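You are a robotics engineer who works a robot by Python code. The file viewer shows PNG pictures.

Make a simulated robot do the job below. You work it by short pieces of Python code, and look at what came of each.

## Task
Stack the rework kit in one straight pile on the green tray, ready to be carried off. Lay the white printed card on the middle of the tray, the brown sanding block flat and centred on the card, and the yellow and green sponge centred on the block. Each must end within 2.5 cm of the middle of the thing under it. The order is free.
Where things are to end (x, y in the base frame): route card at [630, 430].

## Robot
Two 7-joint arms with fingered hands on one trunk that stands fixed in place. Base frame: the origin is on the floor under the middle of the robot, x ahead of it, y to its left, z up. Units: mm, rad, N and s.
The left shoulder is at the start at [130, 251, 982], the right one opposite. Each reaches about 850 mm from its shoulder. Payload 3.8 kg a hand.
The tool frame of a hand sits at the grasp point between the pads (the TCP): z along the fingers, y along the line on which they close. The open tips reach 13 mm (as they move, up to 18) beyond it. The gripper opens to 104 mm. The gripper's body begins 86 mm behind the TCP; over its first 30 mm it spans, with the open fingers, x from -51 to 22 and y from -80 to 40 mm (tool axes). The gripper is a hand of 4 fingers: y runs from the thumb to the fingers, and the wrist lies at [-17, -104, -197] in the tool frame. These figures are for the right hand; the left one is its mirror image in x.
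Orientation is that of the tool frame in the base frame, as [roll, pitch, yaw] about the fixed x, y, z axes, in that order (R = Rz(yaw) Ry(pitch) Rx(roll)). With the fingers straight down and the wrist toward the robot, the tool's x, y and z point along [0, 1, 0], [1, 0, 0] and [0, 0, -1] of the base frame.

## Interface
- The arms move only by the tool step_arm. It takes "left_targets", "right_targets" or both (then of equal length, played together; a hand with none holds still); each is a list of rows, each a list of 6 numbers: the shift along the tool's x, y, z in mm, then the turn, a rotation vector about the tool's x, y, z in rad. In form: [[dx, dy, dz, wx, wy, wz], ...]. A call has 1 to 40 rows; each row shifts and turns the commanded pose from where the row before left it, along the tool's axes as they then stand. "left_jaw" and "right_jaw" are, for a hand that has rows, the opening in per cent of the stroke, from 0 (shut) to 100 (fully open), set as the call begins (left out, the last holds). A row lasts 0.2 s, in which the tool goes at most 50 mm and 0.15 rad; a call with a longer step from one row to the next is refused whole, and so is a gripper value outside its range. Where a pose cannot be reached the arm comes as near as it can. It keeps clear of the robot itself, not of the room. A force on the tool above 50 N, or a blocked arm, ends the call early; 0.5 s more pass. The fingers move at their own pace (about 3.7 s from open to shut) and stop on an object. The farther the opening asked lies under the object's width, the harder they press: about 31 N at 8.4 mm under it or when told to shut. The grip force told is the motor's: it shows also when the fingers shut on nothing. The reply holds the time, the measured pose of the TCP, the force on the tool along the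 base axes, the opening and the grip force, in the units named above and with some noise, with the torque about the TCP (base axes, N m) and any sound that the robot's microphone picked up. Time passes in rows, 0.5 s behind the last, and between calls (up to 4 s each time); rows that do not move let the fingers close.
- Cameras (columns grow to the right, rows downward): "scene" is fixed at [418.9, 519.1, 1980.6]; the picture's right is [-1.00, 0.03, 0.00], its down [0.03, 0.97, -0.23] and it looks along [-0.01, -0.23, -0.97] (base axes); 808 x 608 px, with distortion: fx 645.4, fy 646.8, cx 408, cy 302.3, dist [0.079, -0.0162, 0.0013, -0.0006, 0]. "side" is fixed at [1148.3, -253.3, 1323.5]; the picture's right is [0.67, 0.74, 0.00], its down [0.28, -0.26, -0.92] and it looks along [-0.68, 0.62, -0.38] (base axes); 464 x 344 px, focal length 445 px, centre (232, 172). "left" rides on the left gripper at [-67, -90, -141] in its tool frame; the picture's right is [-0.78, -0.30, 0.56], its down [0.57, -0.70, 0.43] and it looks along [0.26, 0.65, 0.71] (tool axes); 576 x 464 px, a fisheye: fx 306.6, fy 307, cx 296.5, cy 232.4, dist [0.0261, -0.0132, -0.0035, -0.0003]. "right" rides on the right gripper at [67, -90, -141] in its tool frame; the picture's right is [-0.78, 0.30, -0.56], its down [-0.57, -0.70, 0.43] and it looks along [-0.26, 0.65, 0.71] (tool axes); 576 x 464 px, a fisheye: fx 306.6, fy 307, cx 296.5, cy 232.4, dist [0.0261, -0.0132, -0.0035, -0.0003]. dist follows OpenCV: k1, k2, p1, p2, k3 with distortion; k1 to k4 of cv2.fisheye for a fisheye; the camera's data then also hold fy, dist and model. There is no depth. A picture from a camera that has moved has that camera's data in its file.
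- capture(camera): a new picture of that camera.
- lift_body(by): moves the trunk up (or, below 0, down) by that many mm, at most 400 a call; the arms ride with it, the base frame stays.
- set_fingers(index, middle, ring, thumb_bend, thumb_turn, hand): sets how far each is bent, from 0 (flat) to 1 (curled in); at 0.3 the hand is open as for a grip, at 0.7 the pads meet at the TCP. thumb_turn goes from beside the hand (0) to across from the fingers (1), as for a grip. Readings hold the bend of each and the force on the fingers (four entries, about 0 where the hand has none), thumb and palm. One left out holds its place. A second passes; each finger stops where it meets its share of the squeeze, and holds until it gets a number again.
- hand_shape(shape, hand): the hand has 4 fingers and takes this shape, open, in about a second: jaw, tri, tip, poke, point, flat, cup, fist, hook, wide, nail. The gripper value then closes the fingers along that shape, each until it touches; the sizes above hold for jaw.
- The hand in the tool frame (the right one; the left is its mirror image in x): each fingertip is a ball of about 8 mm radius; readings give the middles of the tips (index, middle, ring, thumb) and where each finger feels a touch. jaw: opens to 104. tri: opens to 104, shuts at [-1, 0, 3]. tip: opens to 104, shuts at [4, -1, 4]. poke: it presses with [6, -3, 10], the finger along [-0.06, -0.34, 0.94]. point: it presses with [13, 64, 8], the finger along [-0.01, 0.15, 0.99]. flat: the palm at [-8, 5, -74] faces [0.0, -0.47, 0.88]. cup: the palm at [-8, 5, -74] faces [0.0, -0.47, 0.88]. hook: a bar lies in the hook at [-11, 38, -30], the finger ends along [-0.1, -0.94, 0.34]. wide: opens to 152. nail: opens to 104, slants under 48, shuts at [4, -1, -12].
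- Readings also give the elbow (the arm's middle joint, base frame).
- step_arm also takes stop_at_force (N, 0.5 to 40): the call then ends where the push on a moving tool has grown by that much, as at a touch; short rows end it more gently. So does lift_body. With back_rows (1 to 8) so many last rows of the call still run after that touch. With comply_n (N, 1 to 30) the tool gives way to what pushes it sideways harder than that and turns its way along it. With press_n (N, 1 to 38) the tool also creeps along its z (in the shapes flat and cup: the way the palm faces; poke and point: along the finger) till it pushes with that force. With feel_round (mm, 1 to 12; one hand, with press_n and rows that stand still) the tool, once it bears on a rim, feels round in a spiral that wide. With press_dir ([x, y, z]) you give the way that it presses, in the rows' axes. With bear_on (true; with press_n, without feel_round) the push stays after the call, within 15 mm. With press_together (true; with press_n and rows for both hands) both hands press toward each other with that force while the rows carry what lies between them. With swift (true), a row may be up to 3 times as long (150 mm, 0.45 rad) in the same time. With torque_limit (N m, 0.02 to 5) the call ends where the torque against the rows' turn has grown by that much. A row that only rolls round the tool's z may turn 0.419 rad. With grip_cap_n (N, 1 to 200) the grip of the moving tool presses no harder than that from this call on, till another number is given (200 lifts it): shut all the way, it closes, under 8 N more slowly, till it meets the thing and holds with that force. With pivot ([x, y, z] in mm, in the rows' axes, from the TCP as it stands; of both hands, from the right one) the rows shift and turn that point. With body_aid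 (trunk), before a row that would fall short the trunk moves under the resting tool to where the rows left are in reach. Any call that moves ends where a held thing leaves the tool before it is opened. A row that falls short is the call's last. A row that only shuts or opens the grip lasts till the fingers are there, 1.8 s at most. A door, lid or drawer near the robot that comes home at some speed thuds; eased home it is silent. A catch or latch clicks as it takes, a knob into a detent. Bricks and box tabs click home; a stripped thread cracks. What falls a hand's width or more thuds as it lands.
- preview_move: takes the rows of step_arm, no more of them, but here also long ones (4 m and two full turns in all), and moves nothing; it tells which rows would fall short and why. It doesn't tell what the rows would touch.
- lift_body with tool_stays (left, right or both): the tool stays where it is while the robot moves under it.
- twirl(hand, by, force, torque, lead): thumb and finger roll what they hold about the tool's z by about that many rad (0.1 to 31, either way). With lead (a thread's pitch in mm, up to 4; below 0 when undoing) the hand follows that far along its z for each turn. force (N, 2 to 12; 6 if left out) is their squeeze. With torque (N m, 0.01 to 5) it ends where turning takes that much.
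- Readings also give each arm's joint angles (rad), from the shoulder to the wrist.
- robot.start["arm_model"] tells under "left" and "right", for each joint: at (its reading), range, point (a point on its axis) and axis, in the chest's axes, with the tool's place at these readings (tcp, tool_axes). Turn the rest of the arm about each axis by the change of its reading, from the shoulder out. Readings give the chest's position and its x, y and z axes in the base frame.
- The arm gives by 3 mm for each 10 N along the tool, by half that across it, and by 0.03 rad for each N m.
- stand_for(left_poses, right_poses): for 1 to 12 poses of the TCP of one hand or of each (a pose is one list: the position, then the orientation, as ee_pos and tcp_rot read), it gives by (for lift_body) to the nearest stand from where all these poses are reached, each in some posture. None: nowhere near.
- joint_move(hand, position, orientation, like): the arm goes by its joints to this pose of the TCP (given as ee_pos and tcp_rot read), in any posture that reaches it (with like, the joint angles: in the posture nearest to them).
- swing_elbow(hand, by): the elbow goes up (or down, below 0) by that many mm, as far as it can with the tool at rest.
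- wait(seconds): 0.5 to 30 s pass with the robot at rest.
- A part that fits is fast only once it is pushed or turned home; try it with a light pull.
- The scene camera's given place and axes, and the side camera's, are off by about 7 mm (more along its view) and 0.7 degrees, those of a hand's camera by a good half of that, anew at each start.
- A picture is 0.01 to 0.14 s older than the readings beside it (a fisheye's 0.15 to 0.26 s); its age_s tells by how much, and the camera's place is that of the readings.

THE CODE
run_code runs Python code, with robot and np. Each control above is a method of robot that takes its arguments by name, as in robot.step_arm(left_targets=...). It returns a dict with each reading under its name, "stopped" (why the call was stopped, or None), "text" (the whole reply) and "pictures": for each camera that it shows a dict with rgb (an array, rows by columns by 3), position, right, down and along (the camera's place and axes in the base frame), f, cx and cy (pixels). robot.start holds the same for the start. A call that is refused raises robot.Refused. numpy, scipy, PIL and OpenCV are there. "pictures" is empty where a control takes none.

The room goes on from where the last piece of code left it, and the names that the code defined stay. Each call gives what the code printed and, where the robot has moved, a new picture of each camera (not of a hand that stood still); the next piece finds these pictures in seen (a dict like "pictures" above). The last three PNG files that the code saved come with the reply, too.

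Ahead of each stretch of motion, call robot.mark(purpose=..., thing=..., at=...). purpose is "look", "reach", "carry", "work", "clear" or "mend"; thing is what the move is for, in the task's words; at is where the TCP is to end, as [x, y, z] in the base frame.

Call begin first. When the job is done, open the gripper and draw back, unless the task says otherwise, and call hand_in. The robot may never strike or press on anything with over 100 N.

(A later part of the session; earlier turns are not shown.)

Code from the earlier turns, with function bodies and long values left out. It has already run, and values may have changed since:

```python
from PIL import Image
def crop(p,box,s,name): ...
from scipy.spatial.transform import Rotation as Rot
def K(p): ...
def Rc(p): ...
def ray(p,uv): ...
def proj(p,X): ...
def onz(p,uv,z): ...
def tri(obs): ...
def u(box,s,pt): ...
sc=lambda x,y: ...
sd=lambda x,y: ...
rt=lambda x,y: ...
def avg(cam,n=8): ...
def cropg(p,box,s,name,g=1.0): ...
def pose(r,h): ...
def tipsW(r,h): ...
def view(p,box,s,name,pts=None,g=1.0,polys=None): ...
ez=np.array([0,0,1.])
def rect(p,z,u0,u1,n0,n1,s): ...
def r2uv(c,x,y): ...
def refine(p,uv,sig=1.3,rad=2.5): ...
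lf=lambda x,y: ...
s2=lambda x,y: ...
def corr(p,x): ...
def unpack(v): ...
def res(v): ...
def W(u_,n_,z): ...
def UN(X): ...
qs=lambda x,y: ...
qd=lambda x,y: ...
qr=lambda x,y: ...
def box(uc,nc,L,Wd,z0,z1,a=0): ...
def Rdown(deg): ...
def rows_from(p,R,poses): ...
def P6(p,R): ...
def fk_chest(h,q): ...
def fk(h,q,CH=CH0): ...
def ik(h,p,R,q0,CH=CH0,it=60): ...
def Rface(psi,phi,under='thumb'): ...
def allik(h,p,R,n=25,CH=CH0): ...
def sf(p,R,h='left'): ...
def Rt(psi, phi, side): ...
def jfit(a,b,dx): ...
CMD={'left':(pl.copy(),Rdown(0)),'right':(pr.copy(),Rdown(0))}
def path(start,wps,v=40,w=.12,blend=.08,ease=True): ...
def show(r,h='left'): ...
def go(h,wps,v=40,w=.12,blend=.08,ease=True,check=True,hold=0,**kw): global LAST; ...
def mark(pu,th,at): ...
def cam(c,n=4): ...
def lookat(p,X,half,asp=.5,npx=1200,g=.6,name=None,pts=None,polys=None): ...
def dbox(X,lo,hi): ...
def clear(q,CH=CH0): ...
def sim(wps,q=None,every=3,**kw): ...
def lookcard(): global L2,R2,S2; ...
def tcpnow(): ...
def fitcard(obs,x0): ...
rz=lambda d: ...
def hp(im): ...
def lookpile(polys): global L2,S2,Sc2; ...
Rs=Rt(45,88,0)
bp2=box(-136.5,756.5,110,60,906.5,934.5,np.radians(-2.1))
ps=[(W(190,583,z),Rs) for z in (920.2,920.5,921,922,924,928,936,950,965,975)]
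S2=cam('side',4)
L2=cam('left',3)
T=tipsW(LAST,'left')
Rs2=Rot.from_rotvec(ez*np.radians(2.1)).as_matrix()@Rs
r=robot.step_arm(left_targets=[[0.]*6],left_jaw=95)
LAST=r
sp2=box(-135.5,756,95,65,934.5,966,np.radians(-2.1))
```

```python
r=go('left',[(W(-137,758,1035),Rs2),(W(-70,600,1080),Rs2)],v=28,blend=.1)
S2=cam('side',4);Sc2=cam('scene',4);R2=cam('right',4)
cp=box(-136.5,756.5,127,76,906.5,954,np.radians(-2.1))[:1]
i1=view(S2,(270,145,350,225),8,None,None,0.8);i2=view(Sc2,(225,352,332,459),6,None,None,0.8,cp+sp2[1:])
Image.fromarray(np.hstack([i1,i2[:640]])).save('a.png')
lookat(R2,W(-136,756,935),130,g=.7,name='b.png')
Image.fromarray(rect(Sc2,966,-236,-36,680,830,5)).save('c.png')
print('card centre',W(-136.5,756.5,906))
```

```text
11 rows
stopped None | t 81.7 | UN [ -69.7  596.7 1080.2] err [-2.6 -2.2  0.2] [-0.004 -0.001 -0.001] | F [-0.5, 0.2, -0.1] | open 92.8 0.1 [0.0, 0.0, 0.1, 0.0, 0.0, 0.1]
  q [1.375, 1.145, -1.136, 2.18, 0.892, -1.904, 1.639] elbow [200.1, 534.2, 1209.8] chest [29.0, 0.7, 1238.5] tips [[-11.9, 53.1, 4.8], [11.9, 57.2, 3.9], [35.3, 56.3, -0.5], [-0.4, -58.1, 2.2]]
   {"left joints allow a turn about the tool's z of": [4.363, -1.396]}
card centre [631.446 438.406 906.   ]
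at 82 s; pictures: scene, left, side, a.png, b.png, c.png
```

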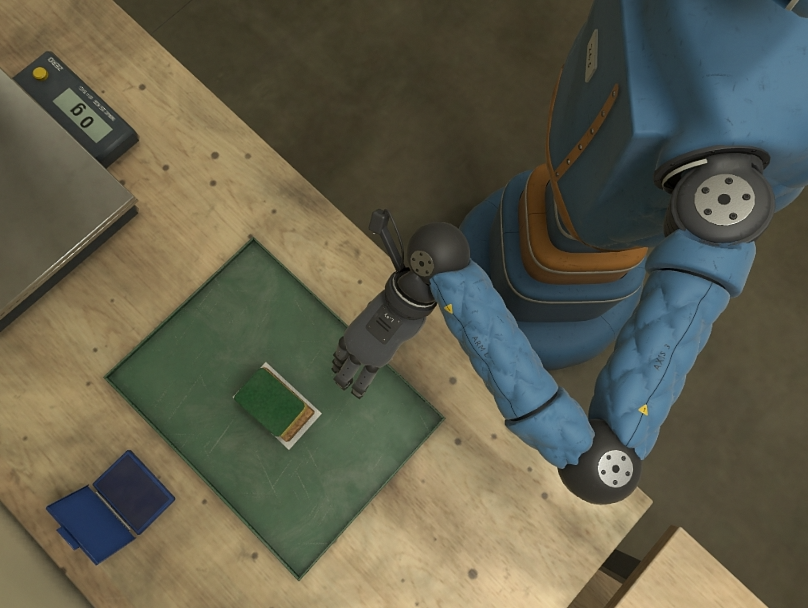

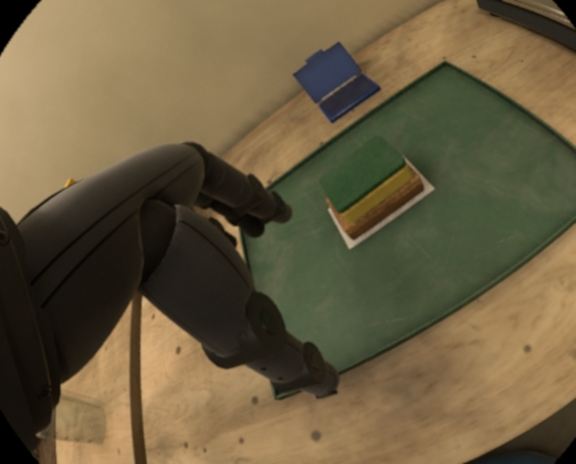

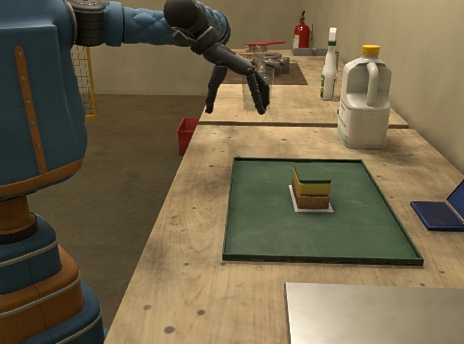

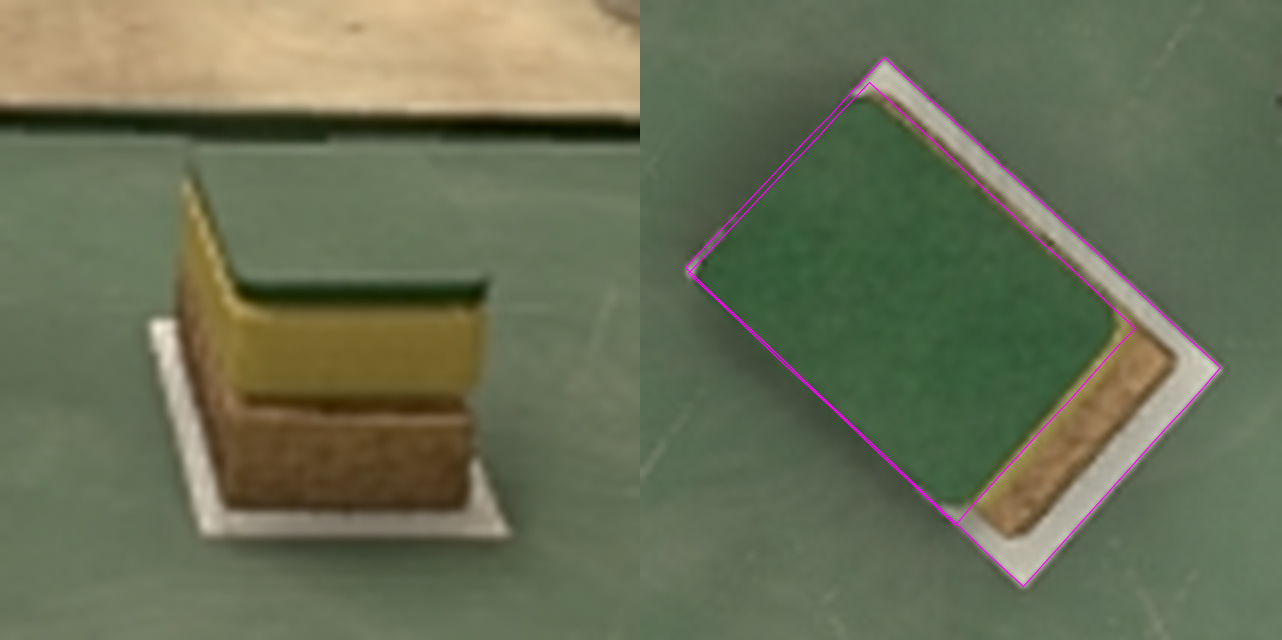

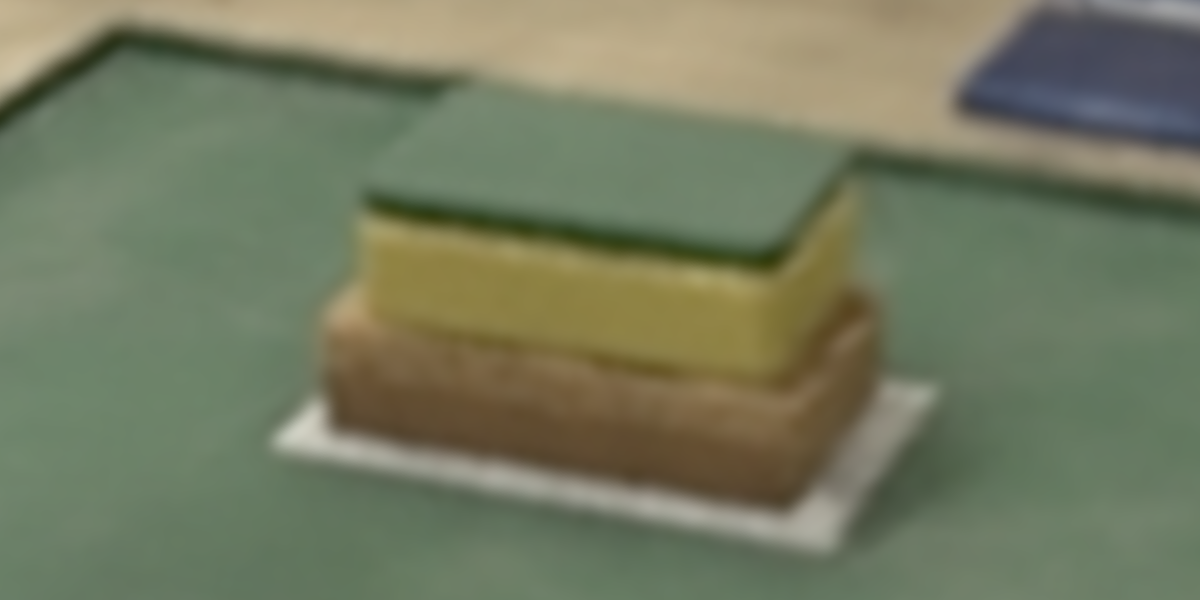

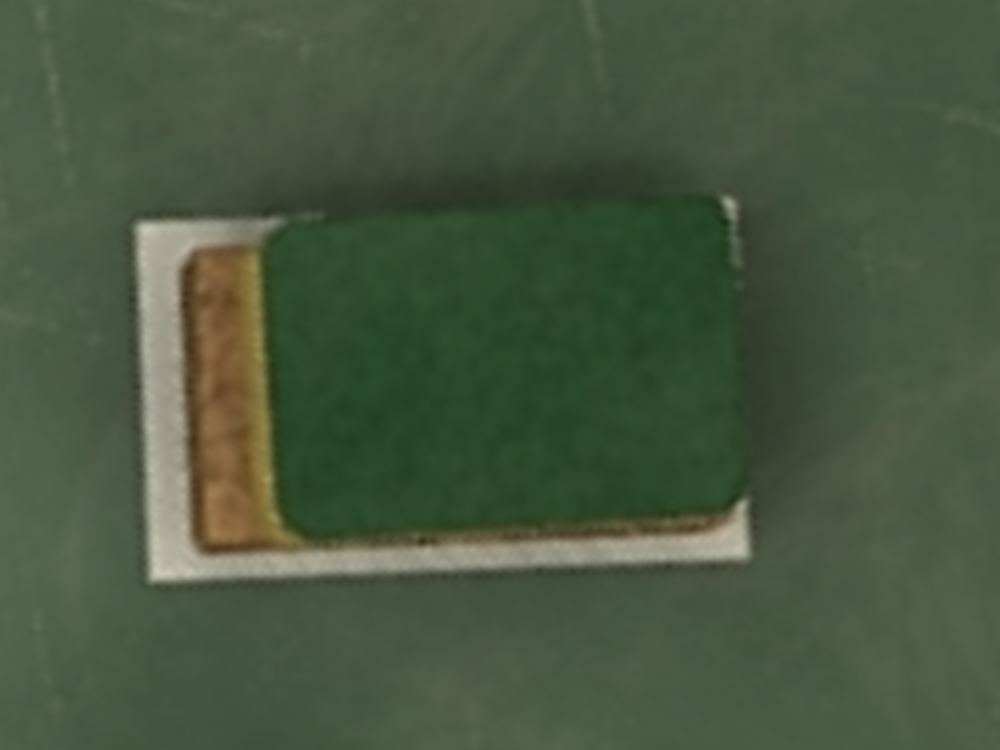

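Request:
hand_in()

```text
Handed in.
```

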